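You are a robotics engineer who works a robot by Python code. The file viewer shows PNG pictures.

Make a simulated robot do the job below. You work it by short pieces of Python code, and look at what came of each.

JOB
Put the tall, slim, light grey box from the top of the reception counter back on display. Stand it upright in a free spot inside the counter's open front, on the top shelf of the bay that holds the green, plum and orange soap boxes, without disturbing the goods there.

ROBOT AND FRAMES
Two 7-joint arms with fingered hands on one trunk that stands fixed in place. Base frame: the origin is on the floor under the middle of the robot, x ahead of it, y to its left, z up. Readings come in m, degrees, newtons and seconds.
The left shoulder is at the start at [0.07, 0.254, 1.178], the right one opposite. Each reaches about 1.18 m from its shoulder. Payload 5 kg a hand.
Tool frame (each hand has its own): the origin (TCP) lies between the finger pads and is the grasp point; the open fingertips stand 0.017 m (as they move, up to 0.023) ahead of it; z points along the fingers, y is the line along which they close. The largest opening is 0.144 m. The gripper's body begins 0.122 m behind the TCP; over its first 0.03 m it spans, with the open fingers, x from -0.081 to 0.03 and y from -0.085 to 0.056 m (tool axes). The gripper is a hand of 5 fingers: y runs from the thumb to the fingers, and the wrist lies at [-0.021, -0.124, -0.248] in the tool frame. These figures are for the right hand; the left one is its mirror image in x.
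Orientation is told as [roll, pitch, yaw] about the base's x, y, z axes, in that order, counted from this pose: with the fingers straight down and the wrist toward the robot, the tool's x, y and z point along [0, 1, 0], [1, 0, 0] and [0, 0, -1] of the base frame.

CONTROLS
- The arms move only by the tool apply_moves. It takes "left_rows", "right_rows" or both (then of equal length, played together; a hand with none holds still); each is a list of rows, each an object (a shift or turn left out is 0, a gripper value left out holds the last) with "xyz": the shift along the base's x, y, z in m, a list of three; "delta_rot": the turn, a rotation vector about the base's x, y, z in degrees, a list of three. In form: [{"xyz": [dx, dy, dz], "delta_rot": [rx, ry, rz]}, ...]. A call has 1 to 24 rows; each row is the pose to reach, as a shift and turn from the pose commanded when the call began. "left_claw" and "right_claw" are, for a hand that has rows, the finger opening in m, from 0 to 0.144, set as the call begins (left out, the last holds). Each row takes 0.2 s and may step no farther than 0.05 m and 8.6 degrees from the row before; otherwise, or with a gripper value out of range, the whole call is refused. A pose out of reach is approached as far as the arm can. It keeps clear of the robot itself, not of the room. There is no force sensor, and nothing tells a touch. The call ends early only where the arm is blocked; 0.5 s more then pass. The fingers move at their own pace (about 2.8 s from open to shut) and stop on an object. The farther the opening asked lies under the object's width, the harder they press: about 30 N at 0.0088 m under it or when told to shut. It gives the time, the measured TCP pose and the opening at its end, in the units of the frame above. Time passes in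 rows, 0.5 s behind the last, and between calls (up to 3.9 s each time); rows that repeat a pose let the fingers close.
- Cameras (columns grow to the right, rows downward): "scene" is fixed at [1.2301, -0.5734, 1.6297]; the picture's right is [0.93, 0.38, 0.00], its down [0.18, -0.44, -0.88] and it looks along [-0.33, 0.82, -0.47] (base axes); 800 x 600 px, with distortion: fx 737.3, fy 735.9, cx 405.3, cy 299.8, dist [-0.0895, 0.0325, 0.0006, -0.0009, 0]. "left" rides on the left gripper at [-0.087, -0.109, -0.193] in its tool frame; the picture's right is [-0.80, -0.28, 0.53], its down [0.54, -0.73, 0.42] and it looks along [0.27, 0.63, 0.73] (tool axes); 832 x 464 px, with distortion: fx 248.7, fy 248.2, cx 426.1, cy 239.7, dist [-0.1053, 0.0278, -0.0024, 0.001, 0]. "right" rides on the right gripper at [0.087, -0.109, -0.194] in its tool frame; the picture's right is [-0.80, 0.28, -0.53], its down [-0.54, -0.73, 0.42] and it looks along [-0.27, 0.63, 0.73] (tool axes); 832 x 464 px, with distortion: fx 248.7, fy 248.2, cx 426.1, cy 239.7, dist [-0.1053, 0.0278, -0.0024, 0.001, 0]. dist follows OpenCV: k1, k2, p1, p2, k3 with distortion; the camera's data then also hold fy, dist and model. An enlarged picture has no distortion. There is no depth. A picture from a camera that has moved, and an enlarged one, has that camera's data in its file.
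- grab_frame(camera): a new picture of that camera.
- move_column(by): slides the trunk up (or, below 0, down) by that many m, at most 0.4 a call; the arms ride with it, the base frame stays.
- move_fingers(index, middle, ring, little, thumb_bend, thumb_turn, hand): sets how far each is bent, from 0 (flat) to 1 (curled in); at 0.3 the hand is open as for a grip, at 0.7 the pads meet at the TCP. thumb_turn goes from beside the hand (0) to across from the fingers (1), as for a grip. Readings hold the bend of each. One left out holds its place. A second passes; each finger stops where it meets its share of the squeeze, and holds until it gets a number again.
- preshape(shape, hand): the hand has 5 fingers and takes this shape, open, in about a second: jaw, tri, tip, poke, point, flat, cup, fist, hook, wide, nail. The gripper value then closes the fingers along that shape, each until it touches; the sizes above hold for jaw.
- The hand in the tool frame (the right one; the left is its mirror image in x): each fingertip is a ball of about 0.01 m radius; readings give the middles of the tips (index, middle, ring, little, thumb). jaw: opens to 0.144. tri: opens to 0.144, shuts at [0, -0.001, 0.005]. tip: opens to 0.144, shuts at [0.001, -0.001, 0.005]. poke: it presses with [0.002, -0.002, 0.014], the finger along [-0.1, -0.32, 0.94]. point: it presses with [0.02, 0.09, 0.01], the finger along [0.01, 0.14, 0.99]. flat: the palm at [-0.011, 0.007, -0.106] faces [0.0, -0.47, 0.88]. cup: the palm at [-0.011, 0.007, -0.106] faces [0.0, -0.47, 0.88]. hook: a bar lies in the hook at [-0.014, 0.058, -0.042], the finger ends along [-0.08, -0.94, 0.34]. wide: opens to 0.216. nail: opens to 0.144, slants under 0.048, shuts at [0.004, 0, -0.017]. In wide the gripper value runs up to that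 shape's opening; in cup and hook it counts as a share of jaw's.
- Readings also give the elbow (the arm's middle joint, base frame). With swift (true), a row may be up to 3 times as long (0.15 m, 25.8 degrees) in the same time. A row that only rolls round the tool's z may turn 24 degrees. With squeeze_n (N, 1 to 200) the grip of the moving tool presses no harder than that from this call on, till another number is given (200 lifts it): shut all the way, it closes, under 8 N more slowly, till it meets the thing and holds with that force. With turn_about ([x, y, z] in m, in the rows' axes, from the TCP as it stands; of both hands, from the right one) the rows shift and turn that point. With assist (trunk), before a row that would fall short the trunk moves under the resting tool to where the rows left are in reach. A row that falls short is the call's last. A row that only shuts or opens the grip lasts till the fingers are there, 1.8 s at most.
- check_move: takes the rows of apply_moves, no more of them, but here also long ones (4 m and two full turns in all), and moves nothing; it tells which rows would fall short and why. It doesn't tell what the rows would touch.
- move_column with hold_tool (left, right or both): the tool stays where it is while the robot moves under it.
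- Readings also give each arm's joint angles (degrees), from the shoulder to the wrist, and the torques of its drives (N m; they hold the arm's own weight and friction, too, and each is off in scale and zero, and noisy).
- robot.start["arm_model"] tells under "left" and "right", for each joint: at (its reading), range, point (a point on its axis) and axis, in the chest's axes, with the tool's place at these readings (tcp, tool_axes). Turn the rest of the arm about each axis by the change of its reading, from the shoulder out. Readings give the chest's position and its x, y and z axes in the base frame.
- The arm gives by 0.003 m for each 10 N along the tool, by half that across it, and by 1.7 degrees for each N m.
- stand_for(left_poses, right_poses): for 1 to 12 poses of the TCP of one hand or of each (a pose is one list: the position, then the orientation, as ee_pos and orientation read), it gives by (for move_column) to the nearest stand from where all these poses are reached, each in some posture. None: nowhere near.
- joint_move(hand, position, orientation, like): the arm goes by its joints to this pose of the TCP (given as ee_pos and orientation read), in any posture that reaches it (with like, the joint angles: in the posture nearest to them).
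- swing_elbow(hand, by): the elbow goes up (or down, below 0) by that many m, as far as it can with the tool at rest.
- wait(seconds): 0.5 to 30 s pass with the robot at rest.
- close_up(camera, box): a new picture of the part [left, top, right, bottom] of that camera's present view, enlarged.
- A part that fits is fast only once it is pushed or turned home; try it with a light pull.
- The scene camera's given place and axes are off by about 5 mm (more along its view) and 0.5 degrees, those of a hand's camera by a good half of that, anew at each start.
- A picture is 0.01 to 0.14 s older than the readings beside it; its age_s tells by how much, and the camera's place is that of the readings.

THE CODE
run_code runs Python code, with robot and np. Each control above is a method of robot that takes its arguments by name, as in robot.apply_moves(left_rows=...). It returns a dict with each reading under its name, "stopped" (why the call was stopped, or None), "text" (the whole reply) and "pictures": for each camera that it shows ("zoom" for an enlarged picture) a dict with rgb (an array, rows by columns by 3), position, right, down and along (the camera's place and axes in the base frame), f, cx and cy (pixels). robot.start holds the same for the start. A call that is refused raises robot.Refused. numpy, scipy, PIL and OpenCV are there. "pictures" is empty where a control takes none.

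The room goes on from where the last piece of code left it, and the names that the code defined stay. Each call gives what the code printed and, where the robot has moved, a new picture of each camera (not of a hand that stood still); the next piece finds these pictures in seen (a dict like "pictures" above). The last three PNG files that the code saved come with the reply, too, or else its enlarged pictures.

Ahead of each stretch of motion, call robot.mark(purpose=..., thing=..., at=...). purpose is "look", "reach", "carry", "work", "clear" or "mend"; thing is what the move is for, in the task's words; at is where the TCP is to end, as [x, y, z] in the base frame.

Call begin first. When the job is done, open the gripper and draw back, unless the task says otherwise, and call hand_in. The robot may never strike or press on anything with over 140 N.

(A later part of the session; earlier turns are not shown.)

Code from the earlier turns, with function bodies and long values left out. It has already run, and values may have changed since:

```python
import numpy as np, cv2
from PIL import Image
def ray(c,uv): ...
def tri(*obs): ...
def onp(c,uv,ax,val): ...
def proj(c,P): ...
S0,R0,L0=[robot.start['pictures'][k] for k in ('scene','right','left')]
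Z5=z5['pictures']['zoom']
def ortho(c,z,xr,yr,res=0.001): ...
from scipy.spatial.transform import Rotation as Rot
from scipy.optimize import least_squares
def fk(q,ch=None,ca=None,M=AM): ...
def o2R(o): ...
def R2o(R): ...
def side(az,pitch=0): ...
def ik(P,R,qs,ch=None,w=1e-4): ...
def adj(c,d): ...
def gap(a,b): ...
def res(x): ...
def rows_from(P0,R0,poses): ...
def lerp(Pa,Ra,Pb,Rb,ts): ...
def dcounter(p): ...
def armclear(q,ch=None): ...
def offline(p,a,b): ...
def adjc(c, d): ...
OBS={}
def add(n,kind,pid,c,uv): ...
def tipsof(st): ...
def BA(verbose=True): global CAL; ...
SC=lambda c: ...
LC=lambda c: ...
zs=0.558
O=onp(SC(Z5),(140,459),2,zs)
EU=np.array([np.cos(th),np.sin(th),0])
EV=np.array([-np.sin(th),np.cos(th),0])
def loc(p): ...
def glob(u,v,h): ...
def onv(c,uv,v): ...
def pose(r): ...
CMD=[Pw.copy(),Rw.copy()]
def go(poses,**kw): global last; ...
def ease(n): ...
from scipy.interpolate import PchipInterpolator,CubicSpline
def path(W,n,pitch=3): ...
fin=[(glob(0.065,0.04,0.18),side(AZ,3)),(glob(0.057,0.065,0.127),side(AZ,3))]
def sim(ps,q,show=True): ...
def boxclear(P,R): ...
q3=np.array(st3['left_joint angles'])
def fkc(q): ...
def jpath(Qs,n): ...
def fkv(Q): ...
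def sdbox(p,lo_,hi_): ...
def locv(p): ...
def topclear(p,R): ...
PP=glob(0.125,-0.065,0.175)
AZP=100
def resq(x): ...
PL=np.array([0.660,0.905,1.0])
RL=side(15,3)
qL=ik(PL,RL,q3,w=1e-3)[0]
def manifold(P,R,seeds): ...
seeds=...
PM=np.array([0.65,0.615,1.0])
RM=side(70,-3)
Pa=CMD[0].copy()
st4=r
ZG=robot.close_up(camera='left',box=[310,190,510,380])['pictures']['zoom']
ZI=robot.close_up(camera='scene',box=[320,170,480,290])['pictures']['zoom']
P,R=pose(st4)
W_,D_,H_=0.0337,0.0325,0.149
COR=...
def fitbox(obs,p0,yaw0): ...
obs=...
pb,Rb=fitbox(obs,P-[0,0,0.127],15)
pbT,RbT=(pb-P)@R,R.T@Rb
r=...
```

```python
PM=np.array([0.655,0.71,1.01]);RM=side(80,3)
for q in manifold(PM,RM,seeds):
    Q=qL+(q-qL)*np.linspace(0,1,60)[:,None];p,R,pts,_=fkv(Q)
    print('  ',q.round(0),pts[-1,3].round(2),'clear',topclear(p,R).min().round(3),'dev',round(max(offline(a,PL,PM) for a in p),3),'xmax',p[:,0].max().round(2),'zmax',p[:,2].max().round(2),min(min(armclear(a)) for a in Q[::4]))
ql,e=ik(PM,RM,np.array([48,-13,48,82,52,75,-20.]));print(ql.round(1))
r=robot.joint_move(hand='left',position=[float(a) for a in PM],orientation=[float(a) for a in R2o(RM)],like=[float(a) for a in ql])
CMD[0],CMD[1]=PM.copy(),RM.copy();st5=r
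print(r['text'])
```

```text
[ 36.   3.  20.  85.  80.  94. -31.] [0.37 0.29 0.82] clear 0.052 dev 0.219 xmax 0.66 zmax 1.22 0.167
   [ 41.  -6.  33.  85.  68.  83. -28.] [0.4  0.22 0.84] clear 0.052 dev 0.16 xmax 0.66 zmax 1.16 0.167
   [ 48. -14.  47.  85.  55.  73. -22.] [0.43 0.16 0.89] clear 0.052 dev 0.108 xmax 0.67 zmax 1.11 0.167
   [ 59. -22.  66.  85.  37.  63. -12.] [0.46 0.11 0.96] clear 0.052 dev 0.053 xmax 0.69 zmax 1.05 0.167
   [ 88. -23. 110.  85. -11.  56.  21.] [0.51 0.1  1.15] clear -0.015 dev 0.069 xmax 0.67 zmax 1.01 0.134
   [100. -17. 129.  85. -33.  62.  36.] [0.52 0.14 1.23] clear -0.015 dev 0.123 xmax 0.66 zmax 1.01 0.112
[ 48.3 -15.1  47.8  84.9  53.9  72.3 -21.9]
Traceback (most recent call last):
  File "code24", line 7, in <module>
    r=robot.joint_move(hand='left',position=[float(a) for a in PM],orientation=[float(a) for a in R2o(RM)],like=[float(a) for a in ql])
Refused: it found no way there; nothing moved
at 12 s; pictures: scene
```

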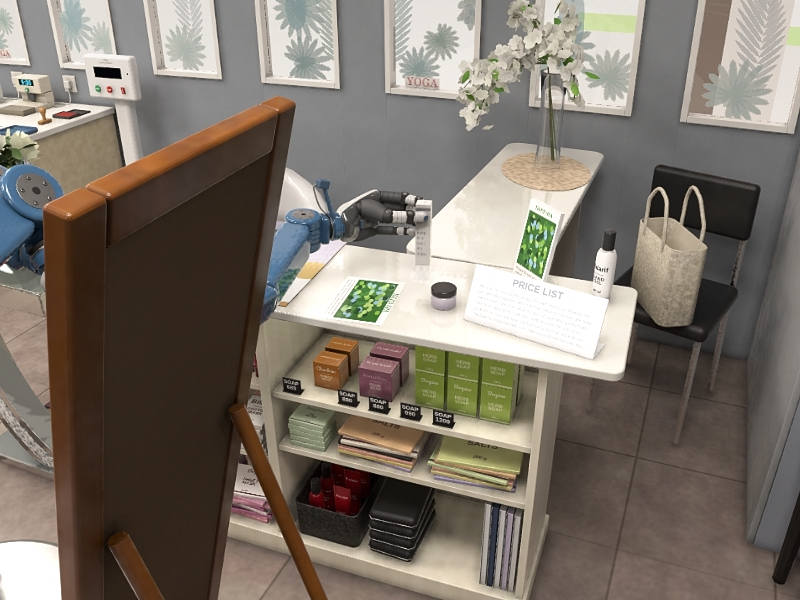

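```python
q4=np.array(st4['left_joint angles'])
def path2(W,n):
    W=np.array(W,float)
    d=np.maximum(np.linalg.norm(np.diff(W[:,:3],axis=0),axis=1)/0.05,np.linalg.norm(np.diff(W[:,3:],axis=0),axis=1)/8.6)
    s=np.r_[0,np.cumsum(d)];f=PchipInterpolator(s/s[-1],W)
    t=np.linspace(0,1,n+1)[1:];t=0.8*t+0.2*(3*t**2-2*t**3)
    return [(w[:3],side(w[3],w[4])) for w in f(t)]
def probe(ps):
    # which way could the hand still roll about its own axis at the end? (tells the wrist's branch)
    P,R=ps[-1];a=R@np.array([0,0.608,0.794]);out=[]
    for sg in (1,-1):
        ex=[]
        for ang in (45,90):
            Q=Rot.from_rotvec(a*np.radians(sg*ang)).as_matrix();w=P+R@np.array([0.021,-0.124,-0.248]);ex.append((w+Q@(P-w),Q@R))
        out.append(robot.check_move(left_rows=rows_from(*CMD,ps+ex))['text'].split('\n')[0][:150])
    return out
def mk(dp=0,dz=0,n=22):
    return path2([[*PL,15,3],[0.655,0.885,1.005,45,3+dp],[0.652,0.82,1.005+dz,68,0+dp],[0.67,0.70,1.0+dz,75,-5+dp],[0.675,0.60,0.985,75,-8],[0.655,0.572,0.90,78,-6],[0.58,0.582,0.79,88,0],[*PP,AZP,3]],n)
ps=mk();Q=sim(ps,q4)
print(topclear(np.array([p for p,_ in ps]),np.array([R for _,R in ps])).min(1).round(3))
for dp in (-4,0,3):
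    ps=mk(dp);print(dp,robot.check_move(left_rows=rows_from(*CMD,ps+fin))['text'].split('\n')[0][:170],probe(ps))
```

```text
[0.659 0.904 1.001] [-87.   0. 111.] [ 68.  -3.  93. 101.  18. -41.   2.] [0.51 0.27 1.  ] [0.47 0.7  0.99] 0.169 0.002 5.7
[0.658 0.901 1.003] [-87.   0. 117.] [ 70.  -5.  93. 101.  17. -33.   1.] [0.51 0.25 1.01] [0.49 0.68 0.99] 0.17 0.003 6.0
[0.657 0.897 1.004] [-87.   0. 123.] [ 70.  -8.  93. 101.  17. -24.  -0.] [0.51 0.22 1.02] [0.52 0.66 1.  ] 0.171 0.005 6.3
[0.656 0.891 1.005] [-87.   0. 130.] [ 71. -10.  92. 100.  18. -13.  -1.] [0.51 0.2  1.02] [0.54 0.64 1.  ] 0.172 0.006 6.6
[0.655 0.883 1.005] [-87.   0. 137.] [ 71. -12.  91.  98.  18.  -2.  -1.] [0.51 0.19 1.03] [0.57 0.62 1.  ] 0.172 0.008 6.9
[0.654 0.869 1.005] [-88.   0. 145.] [ 70. -14.  89.  94.  18.  11.   0.] [0.51 0.17 1.02] [0.61 0.59 0.99] 0.17 0.014 8.0
[0.652 0.847 1.005] [-89.   0. 152.] [ 70. -16.  87.  91.  17.  25.   3.] [0.5  0.16 1.02] [0.65 0.57 0.99] 0.17 0.022 7.9
[0.652 0.82  1.005] [-90.   0. 158.] [ 69. -17.  86.  88.  16.  35.   5.] [0.5  0.15 1.02] [0.67 0.54 0.98] 0.173 0.027 5.7
[0.657 0.783 1.004] [-92.   0. 162.] [ 68. -20.  84.  86.  15.  43.   7.] [0.49 0.13 1.01] [0.7  0.51 0.98] 0.184 0.037 3.9
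[0.665 0.736 1.002] [-94.   0. 164.] [ 67. -23.  82.  85.  14.  51.   9.] [0.48 0.1  1.01] [0.72 0.47 0.97] 0.205 0.048 3.3
[0.671 0.69  0.999] [-95.  -0. 165.] [ 54. -23.  63.  85.  33.  60.  -1.] [0.44 0.1  0.93] [0.73 0.42 0.95] 0.233 0.047 1.9
[0.674 0.64  0.994] [-97.   0. 165.] [ 46. -23.  51.  85.  41.  68.  -5.] [0.4  0.1  0.88] [0.73 0.37 0.94] 0.269 0.05 1.7
[0.675 0.602 0.986] [-98.   0. 165.] [ 41. -23.  43.  85.  44.  74.  -6.] [0.38 0.09 0.86] [0.73 0.34 0.93] 0.298 0.039 0.9
[0.67  0.583 0.956] [-97.   0. 166.] [ 38. -23.  41.  84.  46.  78.  -5.] [0.36 0.09 0.85] [0.73 0.32 0.9 ] 0.306 0.036 0.9
[0.658 0.572 0.908] [-96.   0. 168.] [ 36. -23.  41.  81.  47.  82.  -2.] [0.35 0.09 0.84] [0.73 0.31 0.86] 0.307 0.05 2.2
[0.642 0.573 0.87 ] [-95.   0. 170.] [ 35. -23.  43.  79.  48.  84.  -0.] [0.34 0.09 0.83] [0.72 0.31 0.83] 0.302 0.041 2.7
[0.619 0.576 0.834] [-93.   0. 173.] [ 34. -23.  45.  78.  49.  87.   1.] [0.34 0.1  0.83] [0.71 0.32 0.8 ] 0.297 0.043 3.7
[0.593 0.58  0.803] [-91.  -0. 176.] [ 34. -23.  47.  77.  51.  89.   3.] [0.33 0.1  0.82] [0.7  0.32 0.78] 0.289 0.041 3.9
[0.567 0.585 0.779] [-89.   0. 180.] [ 33. -22.  49.  76.  52.  90.   4.] [0.33 0.1  0.82] [0.69 0.34 0.76] 0.278 0.036 3.6
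[0.539 0.596 0.76 ] [ -88.    0. -177.] [ 32. -22.  51.  77.  54.  92.   4.] [0.33 0.11 0.81] [0.68 0.35 0.75] 0.262 0.036 3.6
[0.509 0.61  0.744] [ -88.    0. -173.] [ 32. -21.  53.  77.  55.  93.   5.] [0.32 0.11 0.81] [0.66 0.38 0.73] 0.241 0.036 3.6
[0.479 0.625 0.733] [ -87.    0. -170.] [ 31. -20.  55.  78.  56.  93.   5.] [0.32 0.12 0.8 ] [0.64 0.4  0.72] 0.218 0.036 3.5
[0.053 0.055 0.056 0.056 0.057 0.057 0.057 0.058 0.057 0.055 0.052 0.048
 0.044 0.029 0.039 0.047 0.05  0.05  0.045 0.034 0.03  0.036]
-4 left hand would fall short: row 20, 21, 22, 23, 24 (row 20: joint 6, 7 at its end (1 is at the shoulder); short by 0.024 m and 2.0 degrees; another posture of the arm rea ['left hand would fall short: row 20, 21, 22 (row 20: joint 6, 7 at its end (1 is at the shoulder); short by 0.024 m and 2.0 degrees; another posture of', 'left hand would fall short: row 20, 21, 22, 23, 24 (row 20: joint 6, 7 at its end (1 is at the shoulder); short by 0.024 m and 2.0 degrees; another po']
0 left hand would fall short: row 20, 21, 22, 23, 24 (row 20: joint 6, 7 at its end (1 is at the shoulder); short by 0.024 m and 2.0 degrees; another posture of the arm rea ['left hand would fall short: row 20, 21, 22 (row 20: joint 6, 7 at its end (1 is at the shoulder); short by 0.024 m and 2.0 degrees; another posture of', 'left hand would fall short: row 20, 21, 22, 23, 24 (row 20: joint 6, 7 at its end (1 is at the shoulder); short by 0.024 m and 2.0 degrees; another po']
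3 left hand would fall short: row 20, 21, 22, 23, 24 (row 20: joint 6, 7 at its end (1 is at the shoulder); short by 0.024 m and 2.0 degrees; another posture of the arm rea ['left hand would fall short: row 20, 21, 22 (row 20: joint 6, 7 at its end (1 is at the shoulder); short by 0.024 m and 2.0 degrees; another posture of', 'left hand would fall short: row 20, 21, 22, 23, 24 (row 20: joint 6, 7 at its end (1 is at the shoulder); short by 0.024 m and 2.0 degrees; another po']
at 12 s; pictures: scene
```

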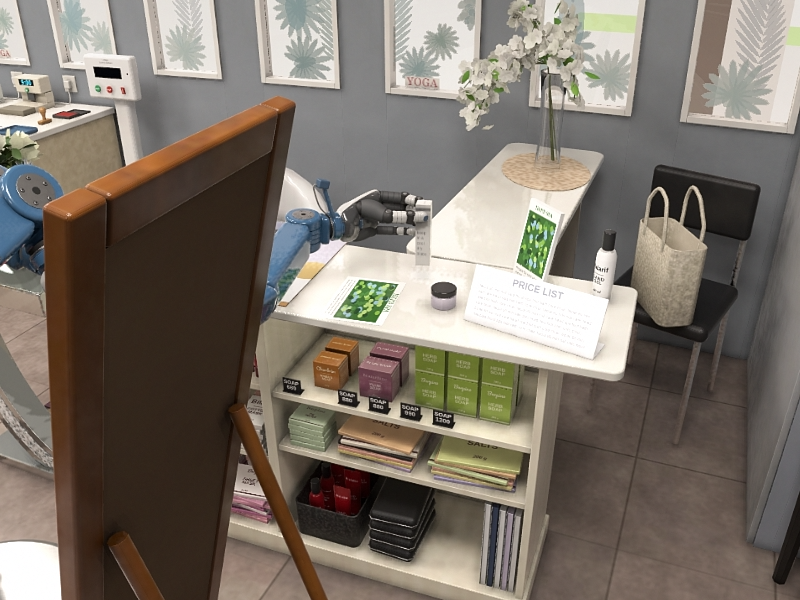

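```python
def chk(ps): return robot.check_move(left_rows=rows_from(*CMD,ps))['text'].split('\n')[0]
tail=[[0.67,0.70,1.0,75,-5],[0.675,0.60,0.985,75,-8],[0.655,0.572,0.90,78,-6],[0.58,0.582,0.79,88,0],[*PP,AZP,3]]
for dp in (-16,-12,-9,-6,-2,-1,1,2,5,8,12):
    ps=path2([[*PL,15,3],[0.655,0.885,1.005,45,3+dp],[0.652,0.82,1.005,68,0+dp*0.7]]+tail,22)
    t=chk(ps+fin);print(dp,t[t.find('('):][:110] if '(' in t else t)
# pure wrist bend first
for dq in ([0,0,0,0,0,70,0],[0,-8,0,-8,0,70,0],[-10,-8,-12,-5,0,70,0],[-20,-6,-25,0,10,70,0]):
    Qx=q4+np.linspace(0,1,9)[1:,None]*np.array(dq);p,R,_,_=fkv(Qx);p0_,R0_,_,_=fkv(q4[None])
    ps=[(a-p0_[0]+PL,b@R0_[0].T@RL) for a,b in zip(p,R)]
    ps2=ps+[(np.array(w[:3]),side(*w[3:])) for w in tail]
    t=chk(ps2+fin);print(dq,ps[-1][0].round(2),t[t.find('('):][:110] if '(' in t else t)
```

```text
-16 every row is in reach
-12 every row is in reach
-9 every row is in reach
-6 every row is in reach
-2 (row 20: joint 6, 7 at its end (1 is at the shoulder); short by 0.024 m and 2.0 degrees; another posture of th
-1 (row 20: joint 6, 7 at its end (1 is at the shoulder); short by 0.024 m and 2.0 degrees; another posture of th
1 (row 20: joint 6, 7 at its end (1 is at the shoulder); short by 0.024 m and 2.0 degrees; another posture of th
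2 (row 20: joint 6, 7 at its end (1 is at the shoulder); short by 0.024 m and 2.0 degrees; another posture of th
5 (row 20: joint 6, 7 at its end (1 is at the shoulder); short by 0.013 m and 1.0 degrees; another posture of th
8 (row 20: joint 6, 7 at its end (1 is at the shoulder); short by 0.013 m and 1.0 degrees; another posture of th
12 (row 20: joint 6, 7 at its end (1 is at the shoulder); short by 0.013 m and 1.0 degrees; another posture of th
[0, 0, 0, 0, 0, 70, 0] [0.35 0.98 1.03] (row 13: joint 6, 7 at its end (1 is at the shoulder); short by 0.073 m and 7.0 degrees; another posture of th
[0, -8, 0, -8, 0, 70, 0] [0.53 0.93 0.95] (row 13: joint 6, 7 at its end (1 is at the shoulder); short by 0.073 m and 7.0 degrees; another posture of th
[-10, -8, -12, -5, 0, 70, 0] [0.54 0.92 1.03] every row is in reach
[-20, -6, -25, 0, 10, 70, 0] [0.54 0.89 1.12] every row is in reach
at 12 s; pictures: scene
```

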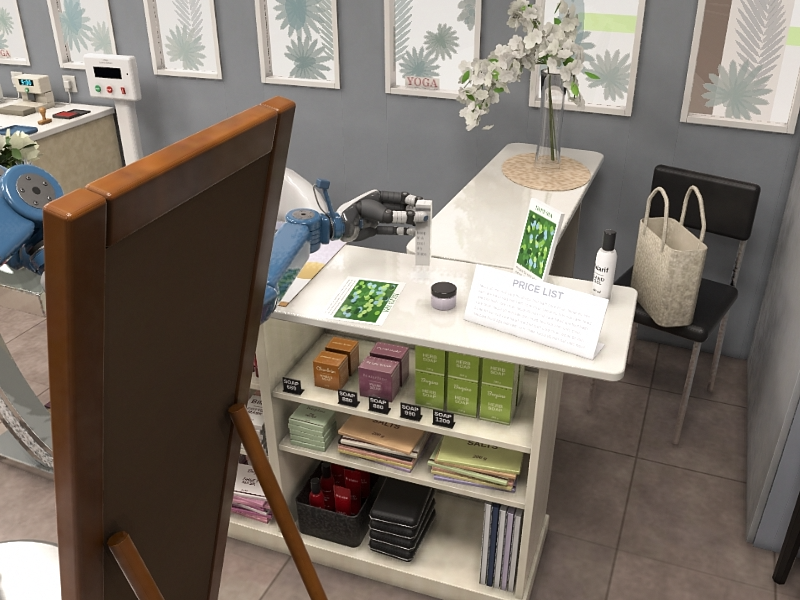

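```python
def mk2(dp,n=22): return path2([[*PL,15,3],[0.65,0.885,1.008,45,3+dp],[0.645,0.82,1.01,68,0+dp*0.7],[0.665,0.70,1.005,75,-6],[0.675,0.598,0.985,75,-8],[0.655,0.568,0.90,78,-6],[0.58,0.578,0.79,88,0],[*PP,AZP,3]],n)
def rollroom(ps):
    P,R=ps[-1];a=R@np.array([0,0.608,0.794]);w=P+R@np.array([0.021,-0.124,-0.248]);out=[]
    for sg in (1,-1):
        ex=[]
        for ang in (40,80,120,150):
            Q=Rot.from_rotvec(a*np.radians(sg*ang)).as_matrix();ex.append((w+Q@(P-w),Q@R))
        t=chk(ps[:20]+ex);out.append(t[t.find('('):][:60] if '(' in t else t)
    return out
for dp in (0,-6,-8,-10,-12,-16):
    ps=mk2(dp);print(dp,chk(ps+fin)[:60],rollroom(ps[:11]))
ps=mk2(-9);Q=sim(ps,q4)
print(topclear(np.array([p for p,_ in ps]),np.array([R for _,R in ps])).min(1).round(3))
```

```text
0 left hand would fall short: row 20, 21, 22, 23, 24 (row 20:  ['every row is in reach', '(row 12: joint 7 at its end (1 is at the shoulder); short by']
-6 every row is in reach ['every row is in reach', 'every row is in reach']
-8 every row is in reach ['every row is in reach', 'every row is in reach']
-10 every row is in reach ['every row is in reach', 'every row is in reach']
-12 every row is in reach ['every row is in reach', 'every row is in reach']
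-16 every row is in reach ['every row is in reach', 'every row is in reach']
[0.658 0.904 1.002] [-89.   0. 110.] [ 67.  -2.  93. 101.  22. -41.   1.] [0.5  0.27 0.99] [0.47 0.7  0.98] 0.16 0.003 6.0
[0.656 0.902 1.004] [-92.   0. 116.] [ 66.  -5.  92. 100.  26. -32.  -0.] [0.5  0.25 0.99] [0.49 0.68 0.97] 0.152 0.004 6.3
[0.654 0.897 1.006] [-94.   0. 122.] [ 64.  -8.  89.  99.  31. -22.  -2.] [0.49 0.23 0.97] [0.51 0.66 0.97] 0.145 0.005 6.5
[0.652 0.891 1.007] [-95.   0. 129.] [ 61.  -9.  85.  98.  34. -11.  -2.] [0.48 0.21 0.95] [0.54 0.64 0.96] 0.141 0.006 6.7
[0.65  0.884 1.008] [-96.   0. 136.] [ 59. -11.  81.  96.  35.   1.  -1.] [0.47 0.2  0.94] [0.57 0.62 0.96] 0.141 0.007 6.8
[0.648 0.871 1.009] [-96.   0. 144.] [ 58. -12.  78.  93.  33.  15.   0.] [0.47 0.19 0.94] [0.6  0.6  0.96] 0.143 0.014 8.0
[0.646 0.849 1.01 ] [-96.  -0. 152.] [ 58. -14.  75.  90.  30.  28.   2.] [0.47 0.18 0.94] [0.64 0.57 0.96] 0.147 0.022 8.2
[0.645 0.821 1.01 ] [-96.   0. 158.] [ 59. -15.  74.  87.  28.  38.   3.] [0.47 0.16 0.94] [0.67 0.55 0.96] 0.155 0.027 6.0
[0.649 0.785 1.009] [-96.   0. 161.] [ 59. -18.  73.  86.  27.  46.   3.] [0.47 0.14 0.95] [0.69 0.51 0.96] 0.172 0.037 3.6
[0.659 0.737 1.007] [-96.   0. 164.] [ 59. -21.  72.  85.  25.  53.   4.] [0.46 0.12 0.96] [0.71 0.47 0.96] 0.2 0.048 2.7
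[0.666 0.691 1.004] [-96.   0. 165.] [ 53. -23.  63.  86.  33.  60.  -1.] [0.44 0.1  0.93] [0.72 0.42 0.96] 0.234 0.047 0.8
[0.672 0.641 0.998] [-97.   0. 165.] [ 46. -23.  50.  86.  41.  68.  -6.] [0.4  0.1  0.88] [0.73 0.37 0.95] 0.27 0.051 1.0
[0.675 0.601 0.987] [-98.   0. 165.] [ 41. -23.  43.  85.  44.  74.  -7.] [0.38 0.09 0.86] [0.73 0.33 0.93] 0.299 0.041 0.9
[0.67  0.581 0.958] [-98.   0. 166.] [ 38. -23.  40.  84.  46.  78.  -5.] [0.36 0.09 0.85] [0.73 0.31 0.9 ] 0.309 0.036 0.8
[0.658 0.569 0.911] [-96.   0. 167.] [ 36. -23.  40.  81.  47.  82.  -3.] [0.35 0.09 0.84] [0.73 0.3  0.86] 0.311 0.05 2.2
[0.643 0.569 0.872] [-95.   0. 170.] [ 35. -23.  42.  79.  48.  85.  -0.] [0.34 0.09 0.83] [0.72 0.3  0.83] 0.307 0.042 2.7
[0.62  0.571 0.835] [-93.   0. 173.] [ 34. -23.  44.  78.  50.  87.   1.] [0.34 0.09 0.83] [0.71 0.31 0.8 ] 0.301 0.044 3.7
[0.593 0.576 0.803] [-91.   0. 176.] [ 33. -23.  46.  77.  51.  89.   2.] [0.33 0.1  0.82] [0.7  0.32 0.78] 0.293 0.041 4.0
[0.567 0.581 0.779] [-89.   0. 180.] [ 33. -22.  48.  77.  52.  91.   3.] [0.33 0.1  0.82] [0.69 0.33 0.76] 0.282 0.036 3.6
[0.539 0.593 0.76 ] [ -88.    0. -177.] [ 32. -22.  50.  77.  54.  92.   4.] [0.32 0.11 0.81] [0.68 0.35 0.75] 0.265 0.036 3.6
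[0.509 0.608 0.744] [ -88.    0. -173.] [ 31. -21.  52.  77.  55.  93.   5.] [0.32 0.11 0.81] [0.66 0.37 0.73] 0.242 0.037 3.6
[0.479 0.625 0.733] [ -87.    0. -170.] [ 31. -19.  55.  78.  57.  94.   5.] [0.32 0.12 0.8 ] [0.64 0.4  0.72] 0.218 0.036 3.5
[0.055 0.057 0.058 0.06  0.061 0.062 0.063 0.063 0.062 0.06  0.057 0.051
 0.046 0.032 0.042 0.051 0.054 0.054 0.049 0.037 0.031 0.036]
at 12 s; pictures: scene
```

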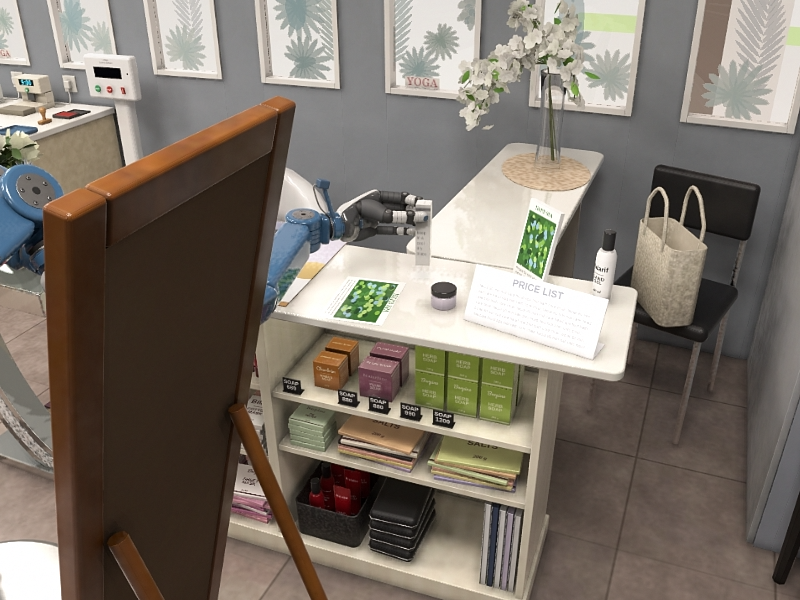

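```python
print('mirror top',onp(SC(S0),(282,97),1,0.055))
def upright(az): return Rot.from_euler('z',az,degrees=True).as_matrix()@RbT.T
PP=glob(0.118,-0.068,0.178);RP=upright(99)
ps=path2([[*PL,15,3],[0.65,0.885,1.008,45,-8],[0.645,0.82,1.01,68,-7.5],[0.665,0.70,1.007,75,-6],[0.675,0.594,0.988,75,-8],[0.655,0.562,0.90,78,-6],[0.58,0.572,0.79,88,0],[*PP,100,3]],24)
dR=Rot.from_matrix(side(100,3).T@RP).as_rotvec()
ps=[(p,R@Rot.from_rotvec(dR*np.clip((i-15)/8,0,1)).as_matrix()) for i,(p,R) in enumerate(ps)]
print(np.degrees(dR).round(1),topclear(np.array([p for p,_ in ps]),np.array([R for _,R in ps])).min(1).round(3))
print(max(np.linalg.norm(a[0]-b[0]) for a,b in zip(ps,ps[1:])))
t=chk(ps);rr=rollroom(ps[:12]);print(t,rr)
if t=='every row is in reach' and all(a==t for a in rr):
    r=go(ps);st6=r
```

```text
mirror top [0.8388 0.055  1.4629]
[-0.5 -0.2  3. ] [0.055 0.056 0.058 0.06  0.061 0.062 0.063 0.063 0.063 0.063 0.061 0.059
 0.054 0.05  0.039 0.045 0.053 0.059 0.06  0.058 0.051 0.04  0.032 0.033]
0.04740734150001457
every row is in reach ['every row is in reach', 'every row is in reach']
{'stopped': None, 'time_s': 17.2, 'left_ee_pos': [0.4702, 0.6195, 0.7362], 'left_orientation': [-87.3, -3.1, -169.8], 'left_finger_gap': 0.0278, 'left_shape': 'jaw', 'left_bend': [0.62, 0.63, 0.63, 0.66, 0.61, 1.0], 'left_fingertips': [[-0.0088, 0.0223, 0.0062], [0.0161, 0.0227, 0.0046], [0.039, 0.0227, -0.0003], [0.0613, 0.0216, -0.017], [-0.0001, -0.0275, 0.0048]], 'left_joint angles': [15.8, -3.6, 23.3, 79.6, 79.7, 115.0, -6.6], 'left_joint torques': [35.6, 5.9, -4.33, 17.47, -2.87, 0.21, -0.01], 'left_elbow': [0.2304, 0.2396, 0.7377], 'right_ee_pos': [0.6006, 0.0361, 1.0618], "left joints allow a turn about the tool's z of": [130.0, -50.0], 'chest position': [0.0064, 0.0001, 1.1773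]}
err [-0.0014 -0.002   0.0002] [ 0.09  0.11 -0.12]
at 17 s; pictures: scene, left
```

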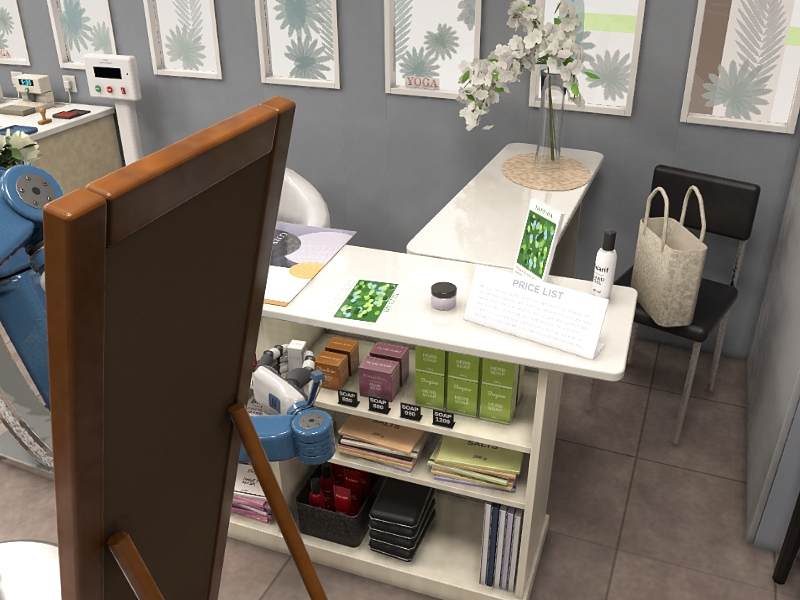

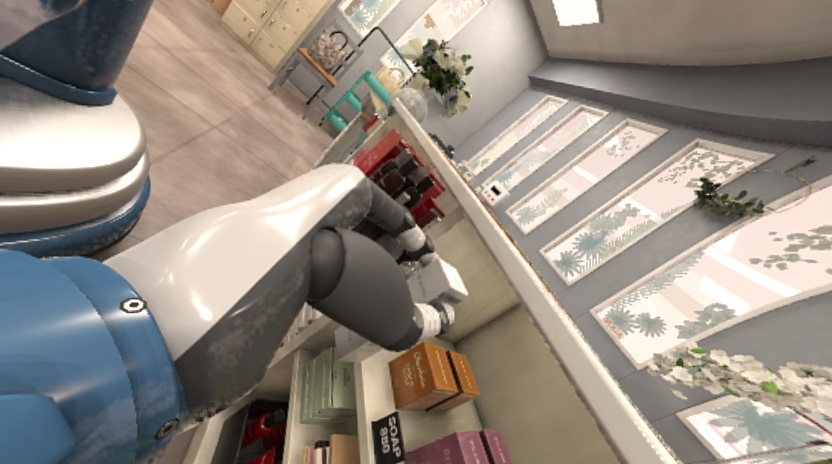

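```python
ZJ=robot.close_up(camera='left',box=[320,200,620,464])['pictures']['zoom']
ZK=robot.close_up(camera='scene',box=[240,320,374,430])['pictures']['zoom']
ZL=robot.close_up(camera='left',box=[310,190,510,380])['pictures']['zoom']
```

```text
at 17 s; pictures: 094_zoom.png, 095_zoom.png, 096_zoom.png
```

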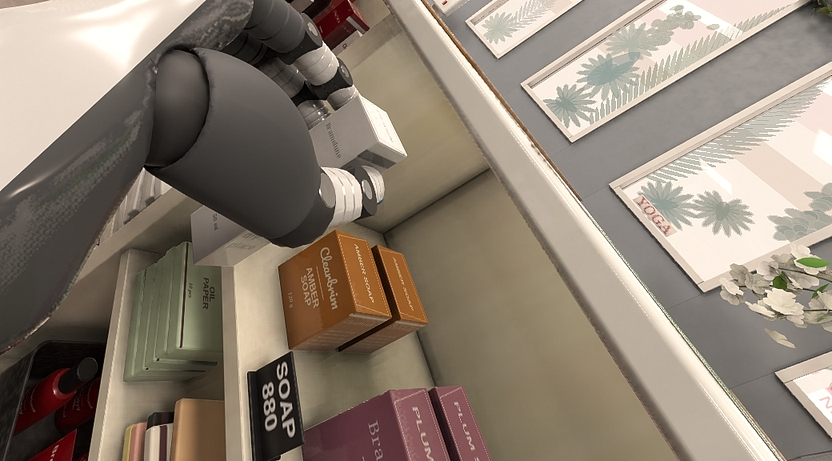

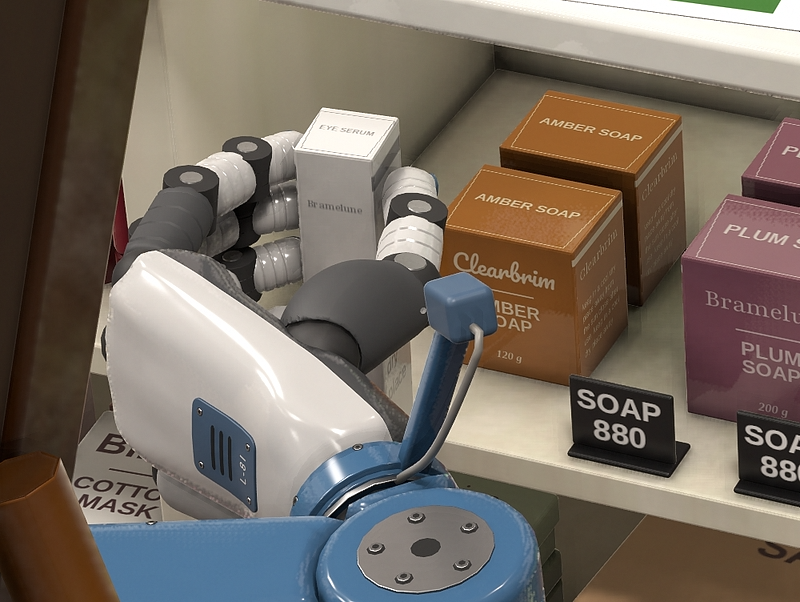

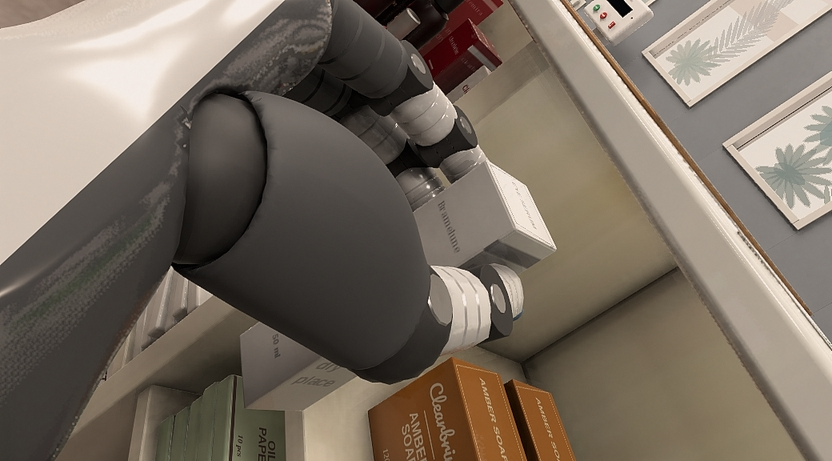

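```python
for n,a,b in [('aFLb',(278,266),(349,431)),('aFRb',(289,348),(478,452)),('aFLt',(335,229),(341,306)),('aFRt',(354,313),(466,332)),('aBRt',(392,317),(514,275)),('aBLt',(367,240),(387,252)),('a2BRt',(428,322),(569,206)),('t8L',(293,351),(465,445)),('t8R',(302,443),(561,463)),('shBL',(383,234),(397,163)),('pFLt',(389,390),(568,336))]:
    add(n,'l',3,ZJ,a);add(n,'s',None,Z5,b)
for n,a,b in [('hFL',(515,228),(372,160)),('hFR',(557,249),(399,118)),('hBR',(527,184),(322,108)),('hBL',(486,160),(294,149))]:
    add(n,'l',3,ZL,a);add(n,'s',None,ZK,b)
PT=BA(False);print(CAL.round(4))
LC3=lambda c: adjc(c,CAL[6:12]+CAL[36:42])
for n in list(OBS)[9:]: print(n,loc(PT[n]),[float(np.abs(proj((SC if k=='s' else LC3)(c),PT[n])[0]-u).max().round(1)) for k,p,c,u in OBS[n] if k!='r'])
P,R=pose(st6)
obs=[(LC3(ZL),n,uv) for n,uv in [('FL',(515,228)),('FR',(557,249)),('BR',(527,184)),('BL',(486,160)),('FLb',(245,408)),('BLb',(241,336))]]+[(SC(ZK),n,uv) for n,uv in [('FL',(372,160)),('FR',(399,118)),('BR',(322,108)),('BL',(294,149))]]
pb,Rb=fitbox(obs,P-[0,0,0.127],99)
pbT2,RbT2=(pb-P)@R,R.T@Rb
print(loc(pb),Rot.from_matrix(Rb).as_euler('xyz',degrees=True).round(1),pbT2.round(4),RbT2.round(3))
for n,a,b in [('iPIP',(417,62),(190,177)),('iDIP',(466,124),(247,145)),('thIP',(500,298),(418,205))]:
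    p,e=tri((LC3(ZL),a),(SC(ZK),b));print(n,((p-P)@R).round(4),e)
```

```text
[-0.0002  0.0003 -0.0038 -0.0024 -0.0065  0.0054 -0.0012  0.0026 -0.0002
 -0.0031  0.0006  0.     -0.     -0.0002 -0.     -0.0001 -0.0003  0.0008
 -0.     -0.0001 -0.      0.0003  0.0002  0.0002 -0.0003  0.0001  0.
 -0.0002 -0.0009  0.0005  0.      0.      0.     -0.0001  0.0001 -0.0001
  0.0001  0.0001 -0.0001 -0.0007  0.0007 -0.0005]
shFR [ 6.458e-01 -2.000e-03 -4.000e-04] [0.3]
gBR [0.583  0.0621 0.0015] [0.2]
gBL [0.3514 0.0612 0.0024] [0.1]
t12R [0.4625 0.0124 0.0393] [0.2]
t12L [0.4124 0.0122 0.0402] [0.7]
t99R [0.3823 0.0124 0.0407] [0.2]
t99L [0.3331 0.0115 0.0416] [0.3]
t88R [0.3018 0.0126 0.0403] [0.6]
t88L [0.2529 0.0107 0.0413] [0.3]
plumBR [0.2946 0.0537 0.0016] [0.6]
aFLb [ 0.0781  0.0694 -0.0106] [0.4, 0.2]
aFRb [ 0.1539  0.0611 -0.0007] [1.9, 0.8]
aFLt [0.0856 0.0573 0.0744] [0.4, 0.3]
aFRt [0.1571 0.0506 0.0782] [1.5, 1.3]
aBRt [0.155  0.1121 0.0742] [0.4, 0.2]
aBLt [0.0853 0.1103 0.0743] [0.9, 0.5]
a2BRt [0.1536 0.1851 0.0721] [0.9, 0.4]
t8L [0.1709 0.0146 0.0398] [2.0, 1.0]
t8R [0.2204 0.0155 0.0392] [1.4, 0.9]
shBL [-0.0029  0.2985  0.0025] [0.8, 0.3]
pFLt [0.2085 0.0566 0.0845] [0.8, 0.7]
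hFL [ 0.1343 -0.0797  0.201 ] [0.5, 0.6]
hFR [ 0.1305 -0.0476  0.2017] [0.3, 0.5]
hBR [ 0.0979 -0.0525  0.2031] [0.6, 0.5]
hBL [ 0.1005 -0.0825  0.2013] [0.5, 0.4]
res [ 0.7 -0.3  0.3 -0.2 -0.6  1.2 -0.7 -0.7  0.4 -0.6 -0.6  0.2 -0.8  0.2
 -1.2 -0.9  1.2 -0.6  1.5  1.2]
[ 0.1119 -0.0652  0.0529] [  1.5  -0.4 100.4] [ 0.125  -0.0029  0.0112] [[-0.053  0.028 -0.998]
 [ 0.004  1.     0.028]
 [ 0.999 -0.002 -0.053]]
iPIP [-0.0228  0.05   -0.047 ] [0.0001, 0.0001]
iDIP [-0.0199  0.0394 -0.0117] [0.0002, 0.0002]
thIP [-0.0123 -0.0388 -0.0236] [0.0004, 0.0004]
at 17 s; pictures: none, as the robot has not moved
```

```python
HM={'i':[([-0.009,0.041,-0.112],.013),([-0.010,0.050,-0.047],.0125),([-0.009,0.040,-0.012],.0115),([-0.009,0.0225,0.006],.010)],
    'm':[([0.016,0.048,-0.114],.013),([0.016,0.060,-0.047],.0125),([0.016,0.044,-0.010],.0115),([0.016,0.0227,0.005],.010)],
    'r':[([0.039,0.045,-0.116],.013),([0.039,0.056,-0.050],.0125),([0.039,0.042,-0.015],.0115),([0.039,0.0227,0.0],.010)],
    'l':[([0.061,0.036,-0.122],.013),([0.061,0.044,-0.066],.012),([0.061,0.037,-0.036],.011),([0.061,0.022,-0.017],.010)],
    't':[([0,-0.06,-0.13],.02),([0,-0.052,-0.071],.016),([0,-0.039,-0.024],.013),([0,-0.027,0.005],.011)],
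    'c':[([-0.091,-0.117,-0.203],.018)]}
def overlay(c,cc,P,R,name,sc=1.5):
    im=cv2.resize(np.ascontiguousarray(c['rgb']),None,fx=sc,fy=sc,interpolation=cv2.INTER_CUBIC)
    for k,col in zip('imrltc',[(255,0,0),(0,255,0),(0,128,255),(255,255,0),(255,0,255),(0,255,255)]):
        for p,rad in HM[k]:
            w=P+R@p;d=(w-cc['position'])@cc['along']
            if d<0.03: continue
            u=proj(cc,w)[0]*sc;cv2.circle(im,(int(u[0]),int(u[1])),int(rad*cc['f']/d*sc),col,1)
    Image.fromarray(im).save(name)
overlay(ZK,SC(ZK),P,R,'o1.png');overlay(ZL,LC3(ZL),P,R,'o2.png')
# lower front edge of the counter top, from the two cameras
def plane(c,a,b):
    o,d1=ray(c,a);_,d2=ray(c,b);n=np.cross(d1,d2);return n/np.linalg.norm(n),o
def line_uv(pl1,pl2,u):
    A=np.array([pl1[0],pl2[0],EU]);b=np.array([pl1[0]@pl1[1],pl2[0]@pl2[1],O@EU+u]);return loc(np.linalg.solve(A,b))
pa=plane(LC3(ZJ),(385,5),(672,452));pb_=plane(SC(Z5),(100,85),(780,213))
print([line_uv(pa,pb_,u) for u in (0,0.1,0.2,0.3)])
def onv(c,uv,v):
    o,d=ray(c,uv);t=(v-(o-O)@EV)/(d@EV);return o+t*d
for v in (-0.01,-0.005,0): print('partition',v,loc(onv(SC(Z5),(88,90),v)),loc(onv(LC3(ZL),(533,40),v)),loc(onv(LC3(ZL),(455,103),v)))
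for n,uv in [('660 FL',(188,458)),('660 FR',(278,475)),('660 BR',(298,449)),('shelf FL',(140,459))]: print(n,loc(onp(SC(Z5),uv,2,zs+0.001)))
```

```text
[array([ 0.    , -0.03  ,  0.2353]), array([ 0.1   , -0.0314,  0.2359]), array([ 0.2   , -0.0329,  0.2365]), array([ 0.3   , -0.0344,  0.2371])]
partition -0.01 [-0.0019 -0.01    0.218 ] [-0.0287 -0.01    0.2332] [-0.0282 -0.01    0.1678]
partition -0.005 [-0.0051 -0.005   0.2147] [-0.0348 -0.005   0.2325] [-0.0343 -0.005   0.1658]
partition 0 [-0.0083 -0.      0.2114] [-0.0409  0.      0.2319] [-0.0404  0.      0.1637]
660 FL [0.0201 0.0073 0.001 ]
660 FR [0.0692 0.0092 0.001 ]
660 BR [0.0686 0.0324 0.001 ]
shelf FL [-0.0022 -0.0014  0.001 ]
at 17 s; pictures: o1.png, o2.png
```

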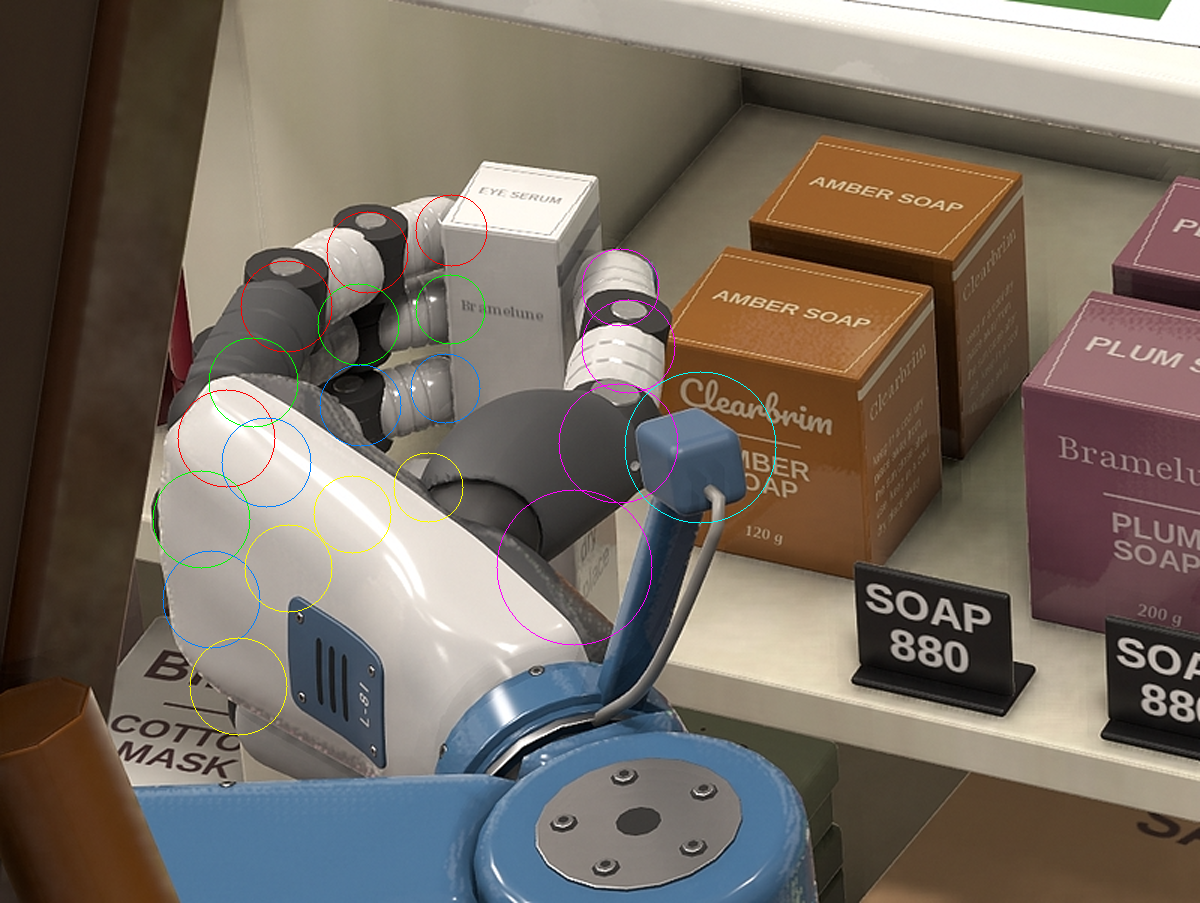

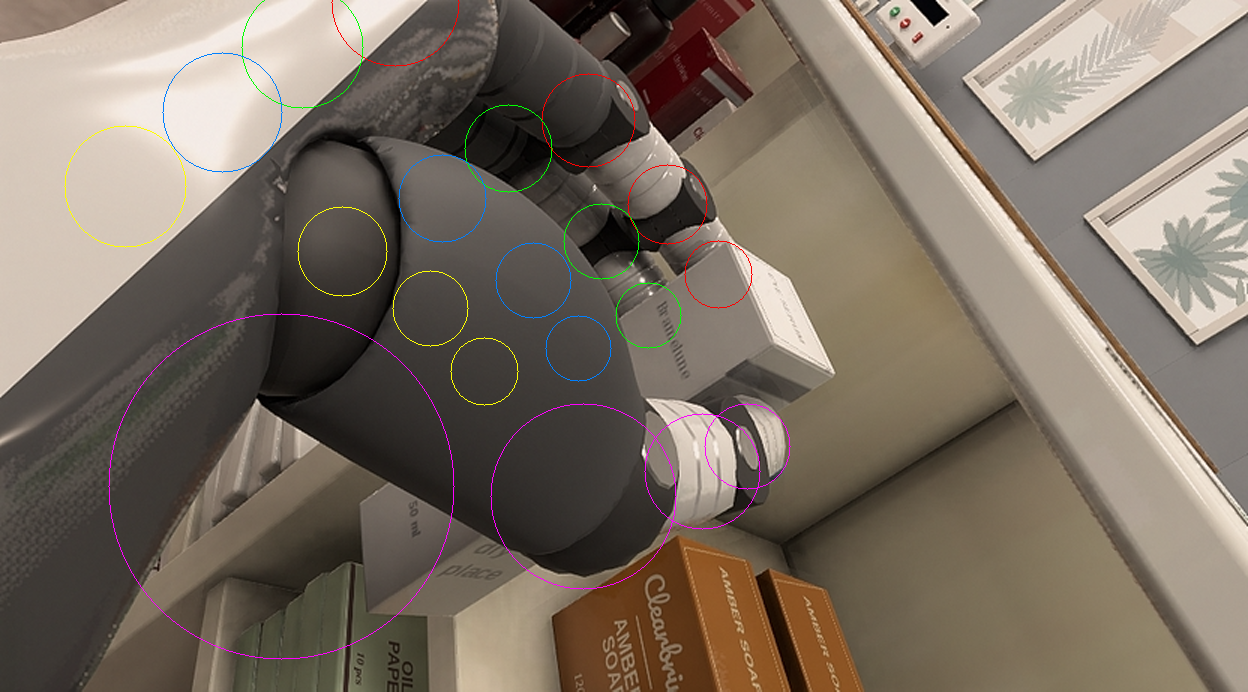

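```python
HM['m'][1]=([0.016,0.064,-0.047],.0125);HM['r'][1]=([0.039,0.059,-0.050],.0125)
OB={'wall':([-0.028,-0.012,-0.3],[-0.002,0.3,0.24]),'top':([-1,-0.037,0.235],[0.8,0.36,0.262]),'tag':([0.019,0.010,0],[0.070,0.020,0.041]),'tagb':([0.019,0.007,0],[0.070,0.033,0.005]),
    'amber':([0.0855,0.057,0],[0.156,0.185,0.075]),'tag8':([0.170,0.007,0],[0.221,0.033,0.041]),'plum':([0.208,0.056,0],[0.295,0.19,0.085]),'shelf':([0,-0.002,-0.018],[0.646,0.3,0])}
def handpts(opening=0):
    Pp=[];Rr=[]
    for k,ch in HM.items():
        pts=np.array([p for p,_ in ch],float);rad=np.array([r for _,r in ch])
        if k in 'imrl': pts[:,1]+=opening/2*np.array([0,0.45,0.8,1])
        if k=='t': pts[:,1]-=opening/2*np.array([0,0.3,0.7,1])
        if len(pts)==1: Pp+=[pts[0]];Rr+=[rad[0]];continue
        for i in range(len(pts)-1):
            for t in np.linspace(0,1,5): Pp.append(pts[i]*(1-t)+pts[i+1]*t);Rr.append(rad[i]*(1-t)+rad[i+1]*t)
    for p,r_ in [([0.06,0.0,-0.145],0.022),([0.055,-0.04,-0.165],0.025),([0.021,-0.075,-0.185],0.035),([0.021,-0.124,-0.248],0.055)]: Pp.append(p);Rr.append(r_)
    return np.array(Pp),np.array(Rr)
BP=np.array([[a*W_/2,b*D_/2,h] for a in np.linspace(-1,1,7) for b in np.linspace(-1,1,7) if max(abs(a),abs(b))==1 for h in np.linspace(0,H_,16)])
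def clear(P,R,opening=0,box=True):
    hp,hr=handpts(opening);L=locv(P+hp@R.T);out={}
    for n,(a,b) in OB.items(): out['h-'+n]=(sdbox(L,np.array(a),np.array(b))-hr).min()
    if box:
        B=locv(P+(pbT2+BP@RbT2.T)@R.T)
        for n,(a,b) in OB.items():
            if n!='shelf': out['b-'+n]=sdbox(B,np.array(a),np.array(b)).min()
    return {k:round(float(v)*1000) for k,v in out.items() if v<0.025}
def place(u,v,h,yaw,tilt=0):
    Rbx=Rot.from_euler('z',92.4+yaw,degrees=True).as_matrix()@Rot.from_euler('y',tilt,degrees=True).as_matrix()
    R=Rbx@RbT2.T;return glob(u,v,h)-R@pbT2,R
for u,v,yaw in [(0.054,0.066,25),(0.054,0.066,28),(0.055,0.063,28),(0.054,0.063,31),(0.056,0.061,30),(0.054,0.066,32),(0.120,0.030,0)]:
    print(u,v,yaw,clear(*place(u,v,0,yaw)),'open',clear(*place(u,v,0,yaw),0.016,False))
```

```text
0.054 0.066 25 {'h-wall': 7, 'h-top': 14, 'h-tag': 15, 'b-tag': 24, 'b-tagb': 11, 'b-amber': 10} open {'h-wall': 4, 'h-top': 14, 'h-tag': 15}
0.054 0.066 28 {'h-wall': 11, 'h-top': 5, 'h-tag': 15, 'b-tag': 23, 'b-tagb': 10, 'b-amber': 9} open {'h-wall': 7, 'h-top': 5, 'h-tag': 15}
0.055 0.063 28 {'h-wall': 12, 'h-top': 8, 'h-tag': 15, 'b-tag': 20, 'b-tagb': 7, 'b-amber': 8} open {'h-wall': 8, 'h-top': 8, 'h-tag': 15}
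0.054 0.063 31 {'h-wall': 15, 'h-top': -1, 'h-tag': 15, 'b-tag': 20, 'b-tagb': 7, 'b-amber': 9} open {'h-wall': 9, 'h-top': -1, 'h-tag': 15}
0.056 0.061 30 {'h-wall': 16, 'h-top': 3, 'h-tag': 15, 'b-tag': 18, 'b-tagb': 5, 'b-amber': 7} open {'h-wall': 11, 'h-top': 3, 'h-tag': 15}
0.054 0.066 32 {'h-wall': 15, 'h-top': -5, 'h-tag': 15, 'b-tag': 23, 'b-tagb': 10, 'b-amber': 9} open {'h-wall': 10, 'h-top': -5, 'h-tag': 15}
0.12 0.03 0 {'h-tag': 25, 'b-amber': 10} open {'h-tag': 21}
at 17 s; pictures: none, as the robot has not moved
```

```python
P,R=CMD
b0=loc(P+R@pbT2);print(b0)
Wp=np.array([[*b0,8.0],[0.088,-0.035,0.054,17],[0.066,0.005,0.054,24],[0.057,0.040,0.054,26],[0.0555,0.063,0.047,26]])
d=np.linalg.norm(np.diff(Wp[:,:3],axis=0),axis=1);s_=np.r_[0,np.cumsum(d)];f=PchipInterpolator(s_/s_[-1],Wp)
n=11;t=np.linspace(0,1,n+1)[1:];t=0.5*(3*t**2-2*t**3)+0.5*(1-(1-t)**1.6)
ps=[place(*w) for w in f(t)]
for w,p in zip(f(t),ps): print(w.round(3),clear(*p))
down=[place(0.055,0.065,0,26)]
tx=chk(ps+down);print(tx)
Q=sim(ps+down,np.array(st6['left_joint angles']),False);print(Q.round(0)[::2])
if tx=='every row is in reach' and min(min(clear(*p).values(),default=25) for p in ps)>=8:
    robot.mark(purpose='carry',thing='tall, slim, light grey box',at=[float(a) for a in down[0][0]])
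    r=go(ps);st7=r
    ZM=robot.close_up(camera='left',box=[290,170,550,440])['pictures']['zoom']
    ZN=robot.close_up(camera='scene',box=[240,305,374,415])['pictures']['zoom']
```

```text
[ 0.1137 -0.0635  0.0526]
[ 0.105 -0.055  0.053 11.116] {}
[ 0.095 -0.045  0.054 14.488] {}
[ 0.086 -0.032  0.054 17.667] {}
[ 7.7000e-02 -1.8000e-02  5.4000e-02  2.0708e+01] {'b-tag': 18}
[ 6.90e-02 -2.00e-03  5.40e-02  2.32e+01] {'b-tag': 13}
[6.3000e-02 1.3000e-02 5.4000e-02 2.4687e+01] {'h-wall': 21, 'b-tag': 13}
[ 0.059  0.028  0.054 25.703] {'h-wall': 16, 'b-tag': 13, 'b-amber': 20}
[ 0.057  0.042  0.054 26.   ] {'h-wall': 13, 'b-tag': 13, 'b-amber': 16}
[ 0.056  0.053  0.051 26.   ] {'h-wall': 11, 'h-top': 25, 'b-tag': 15, 'b-amber': 13}
[ 0.056  0.06   0.048 26.   ] {'h-wall': 11, 'h-top': 17, 'b-tag': 19, 'b-amber': 9}
[ 0.055  0.063  0.047 26.   ] {'h-wall': 10, 'h-top': 13, 'b-tag': 22, 'b-amber': 8}
every row is in reach
[[ 18.  -4.  27.  78.  79. 115.  -5.]
 [ 22.  -4.  35.  75.  76. 115.  -4.]
 [ 25.  -3.  42.  72.  73. 114.  -2.]
 [ 27.  -0.  44.  69.  74. 114.  -1.]
 [ 27.   2.  45.  67.  75. 113.  -0.]
 [ 27.   3.  46.  65.  76. 113.   1.]]
{'stopped': None, 'time_s': 19.9, 'left_ee_pos': [0.4051, 0.7458, 0.7318], 'left_orientation': [-87.0, -1.8, -152.2], 'left_finger_gap': 0.0279, 'left_shape': 'jaw', 'left_bend': [0.62, 0.63, 0.64, 0.66, 0.61, 1.0], 'left_fingertips': [[-0.0078, 0.024, 0.0056], [0.0161, 0.0227, 0.0046], [0.039, 0.0227, -0.0003], [0.0613, 0.0216, -0.017], [-0.0001, -0.0275, 0.0048]], 'left_joint angles': [29.6, 0.4, 51.4, 66.2, 70.3, 108.9, 1.3], 'left_joint torques': [38.1, 9.91, -6.96, 16.62, -3.08, 0.59, -0.06], 'left_elbow': [0.3204, 0.2841, 0.7834], 'right_ee_pos': [0.6003, 0.0364, 1.0619], "left joints allow a turn about the tool's z of": [100.0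, -100.0], 'chest position': [0.0066, 0.0012, 1.1792]}
err [-0.0012 -0.0003  0.0014] [-0.06  0.21 -0.38]
at 20 s; pictures: scene, left, 099_zoom.png, 100_zoom.png
```

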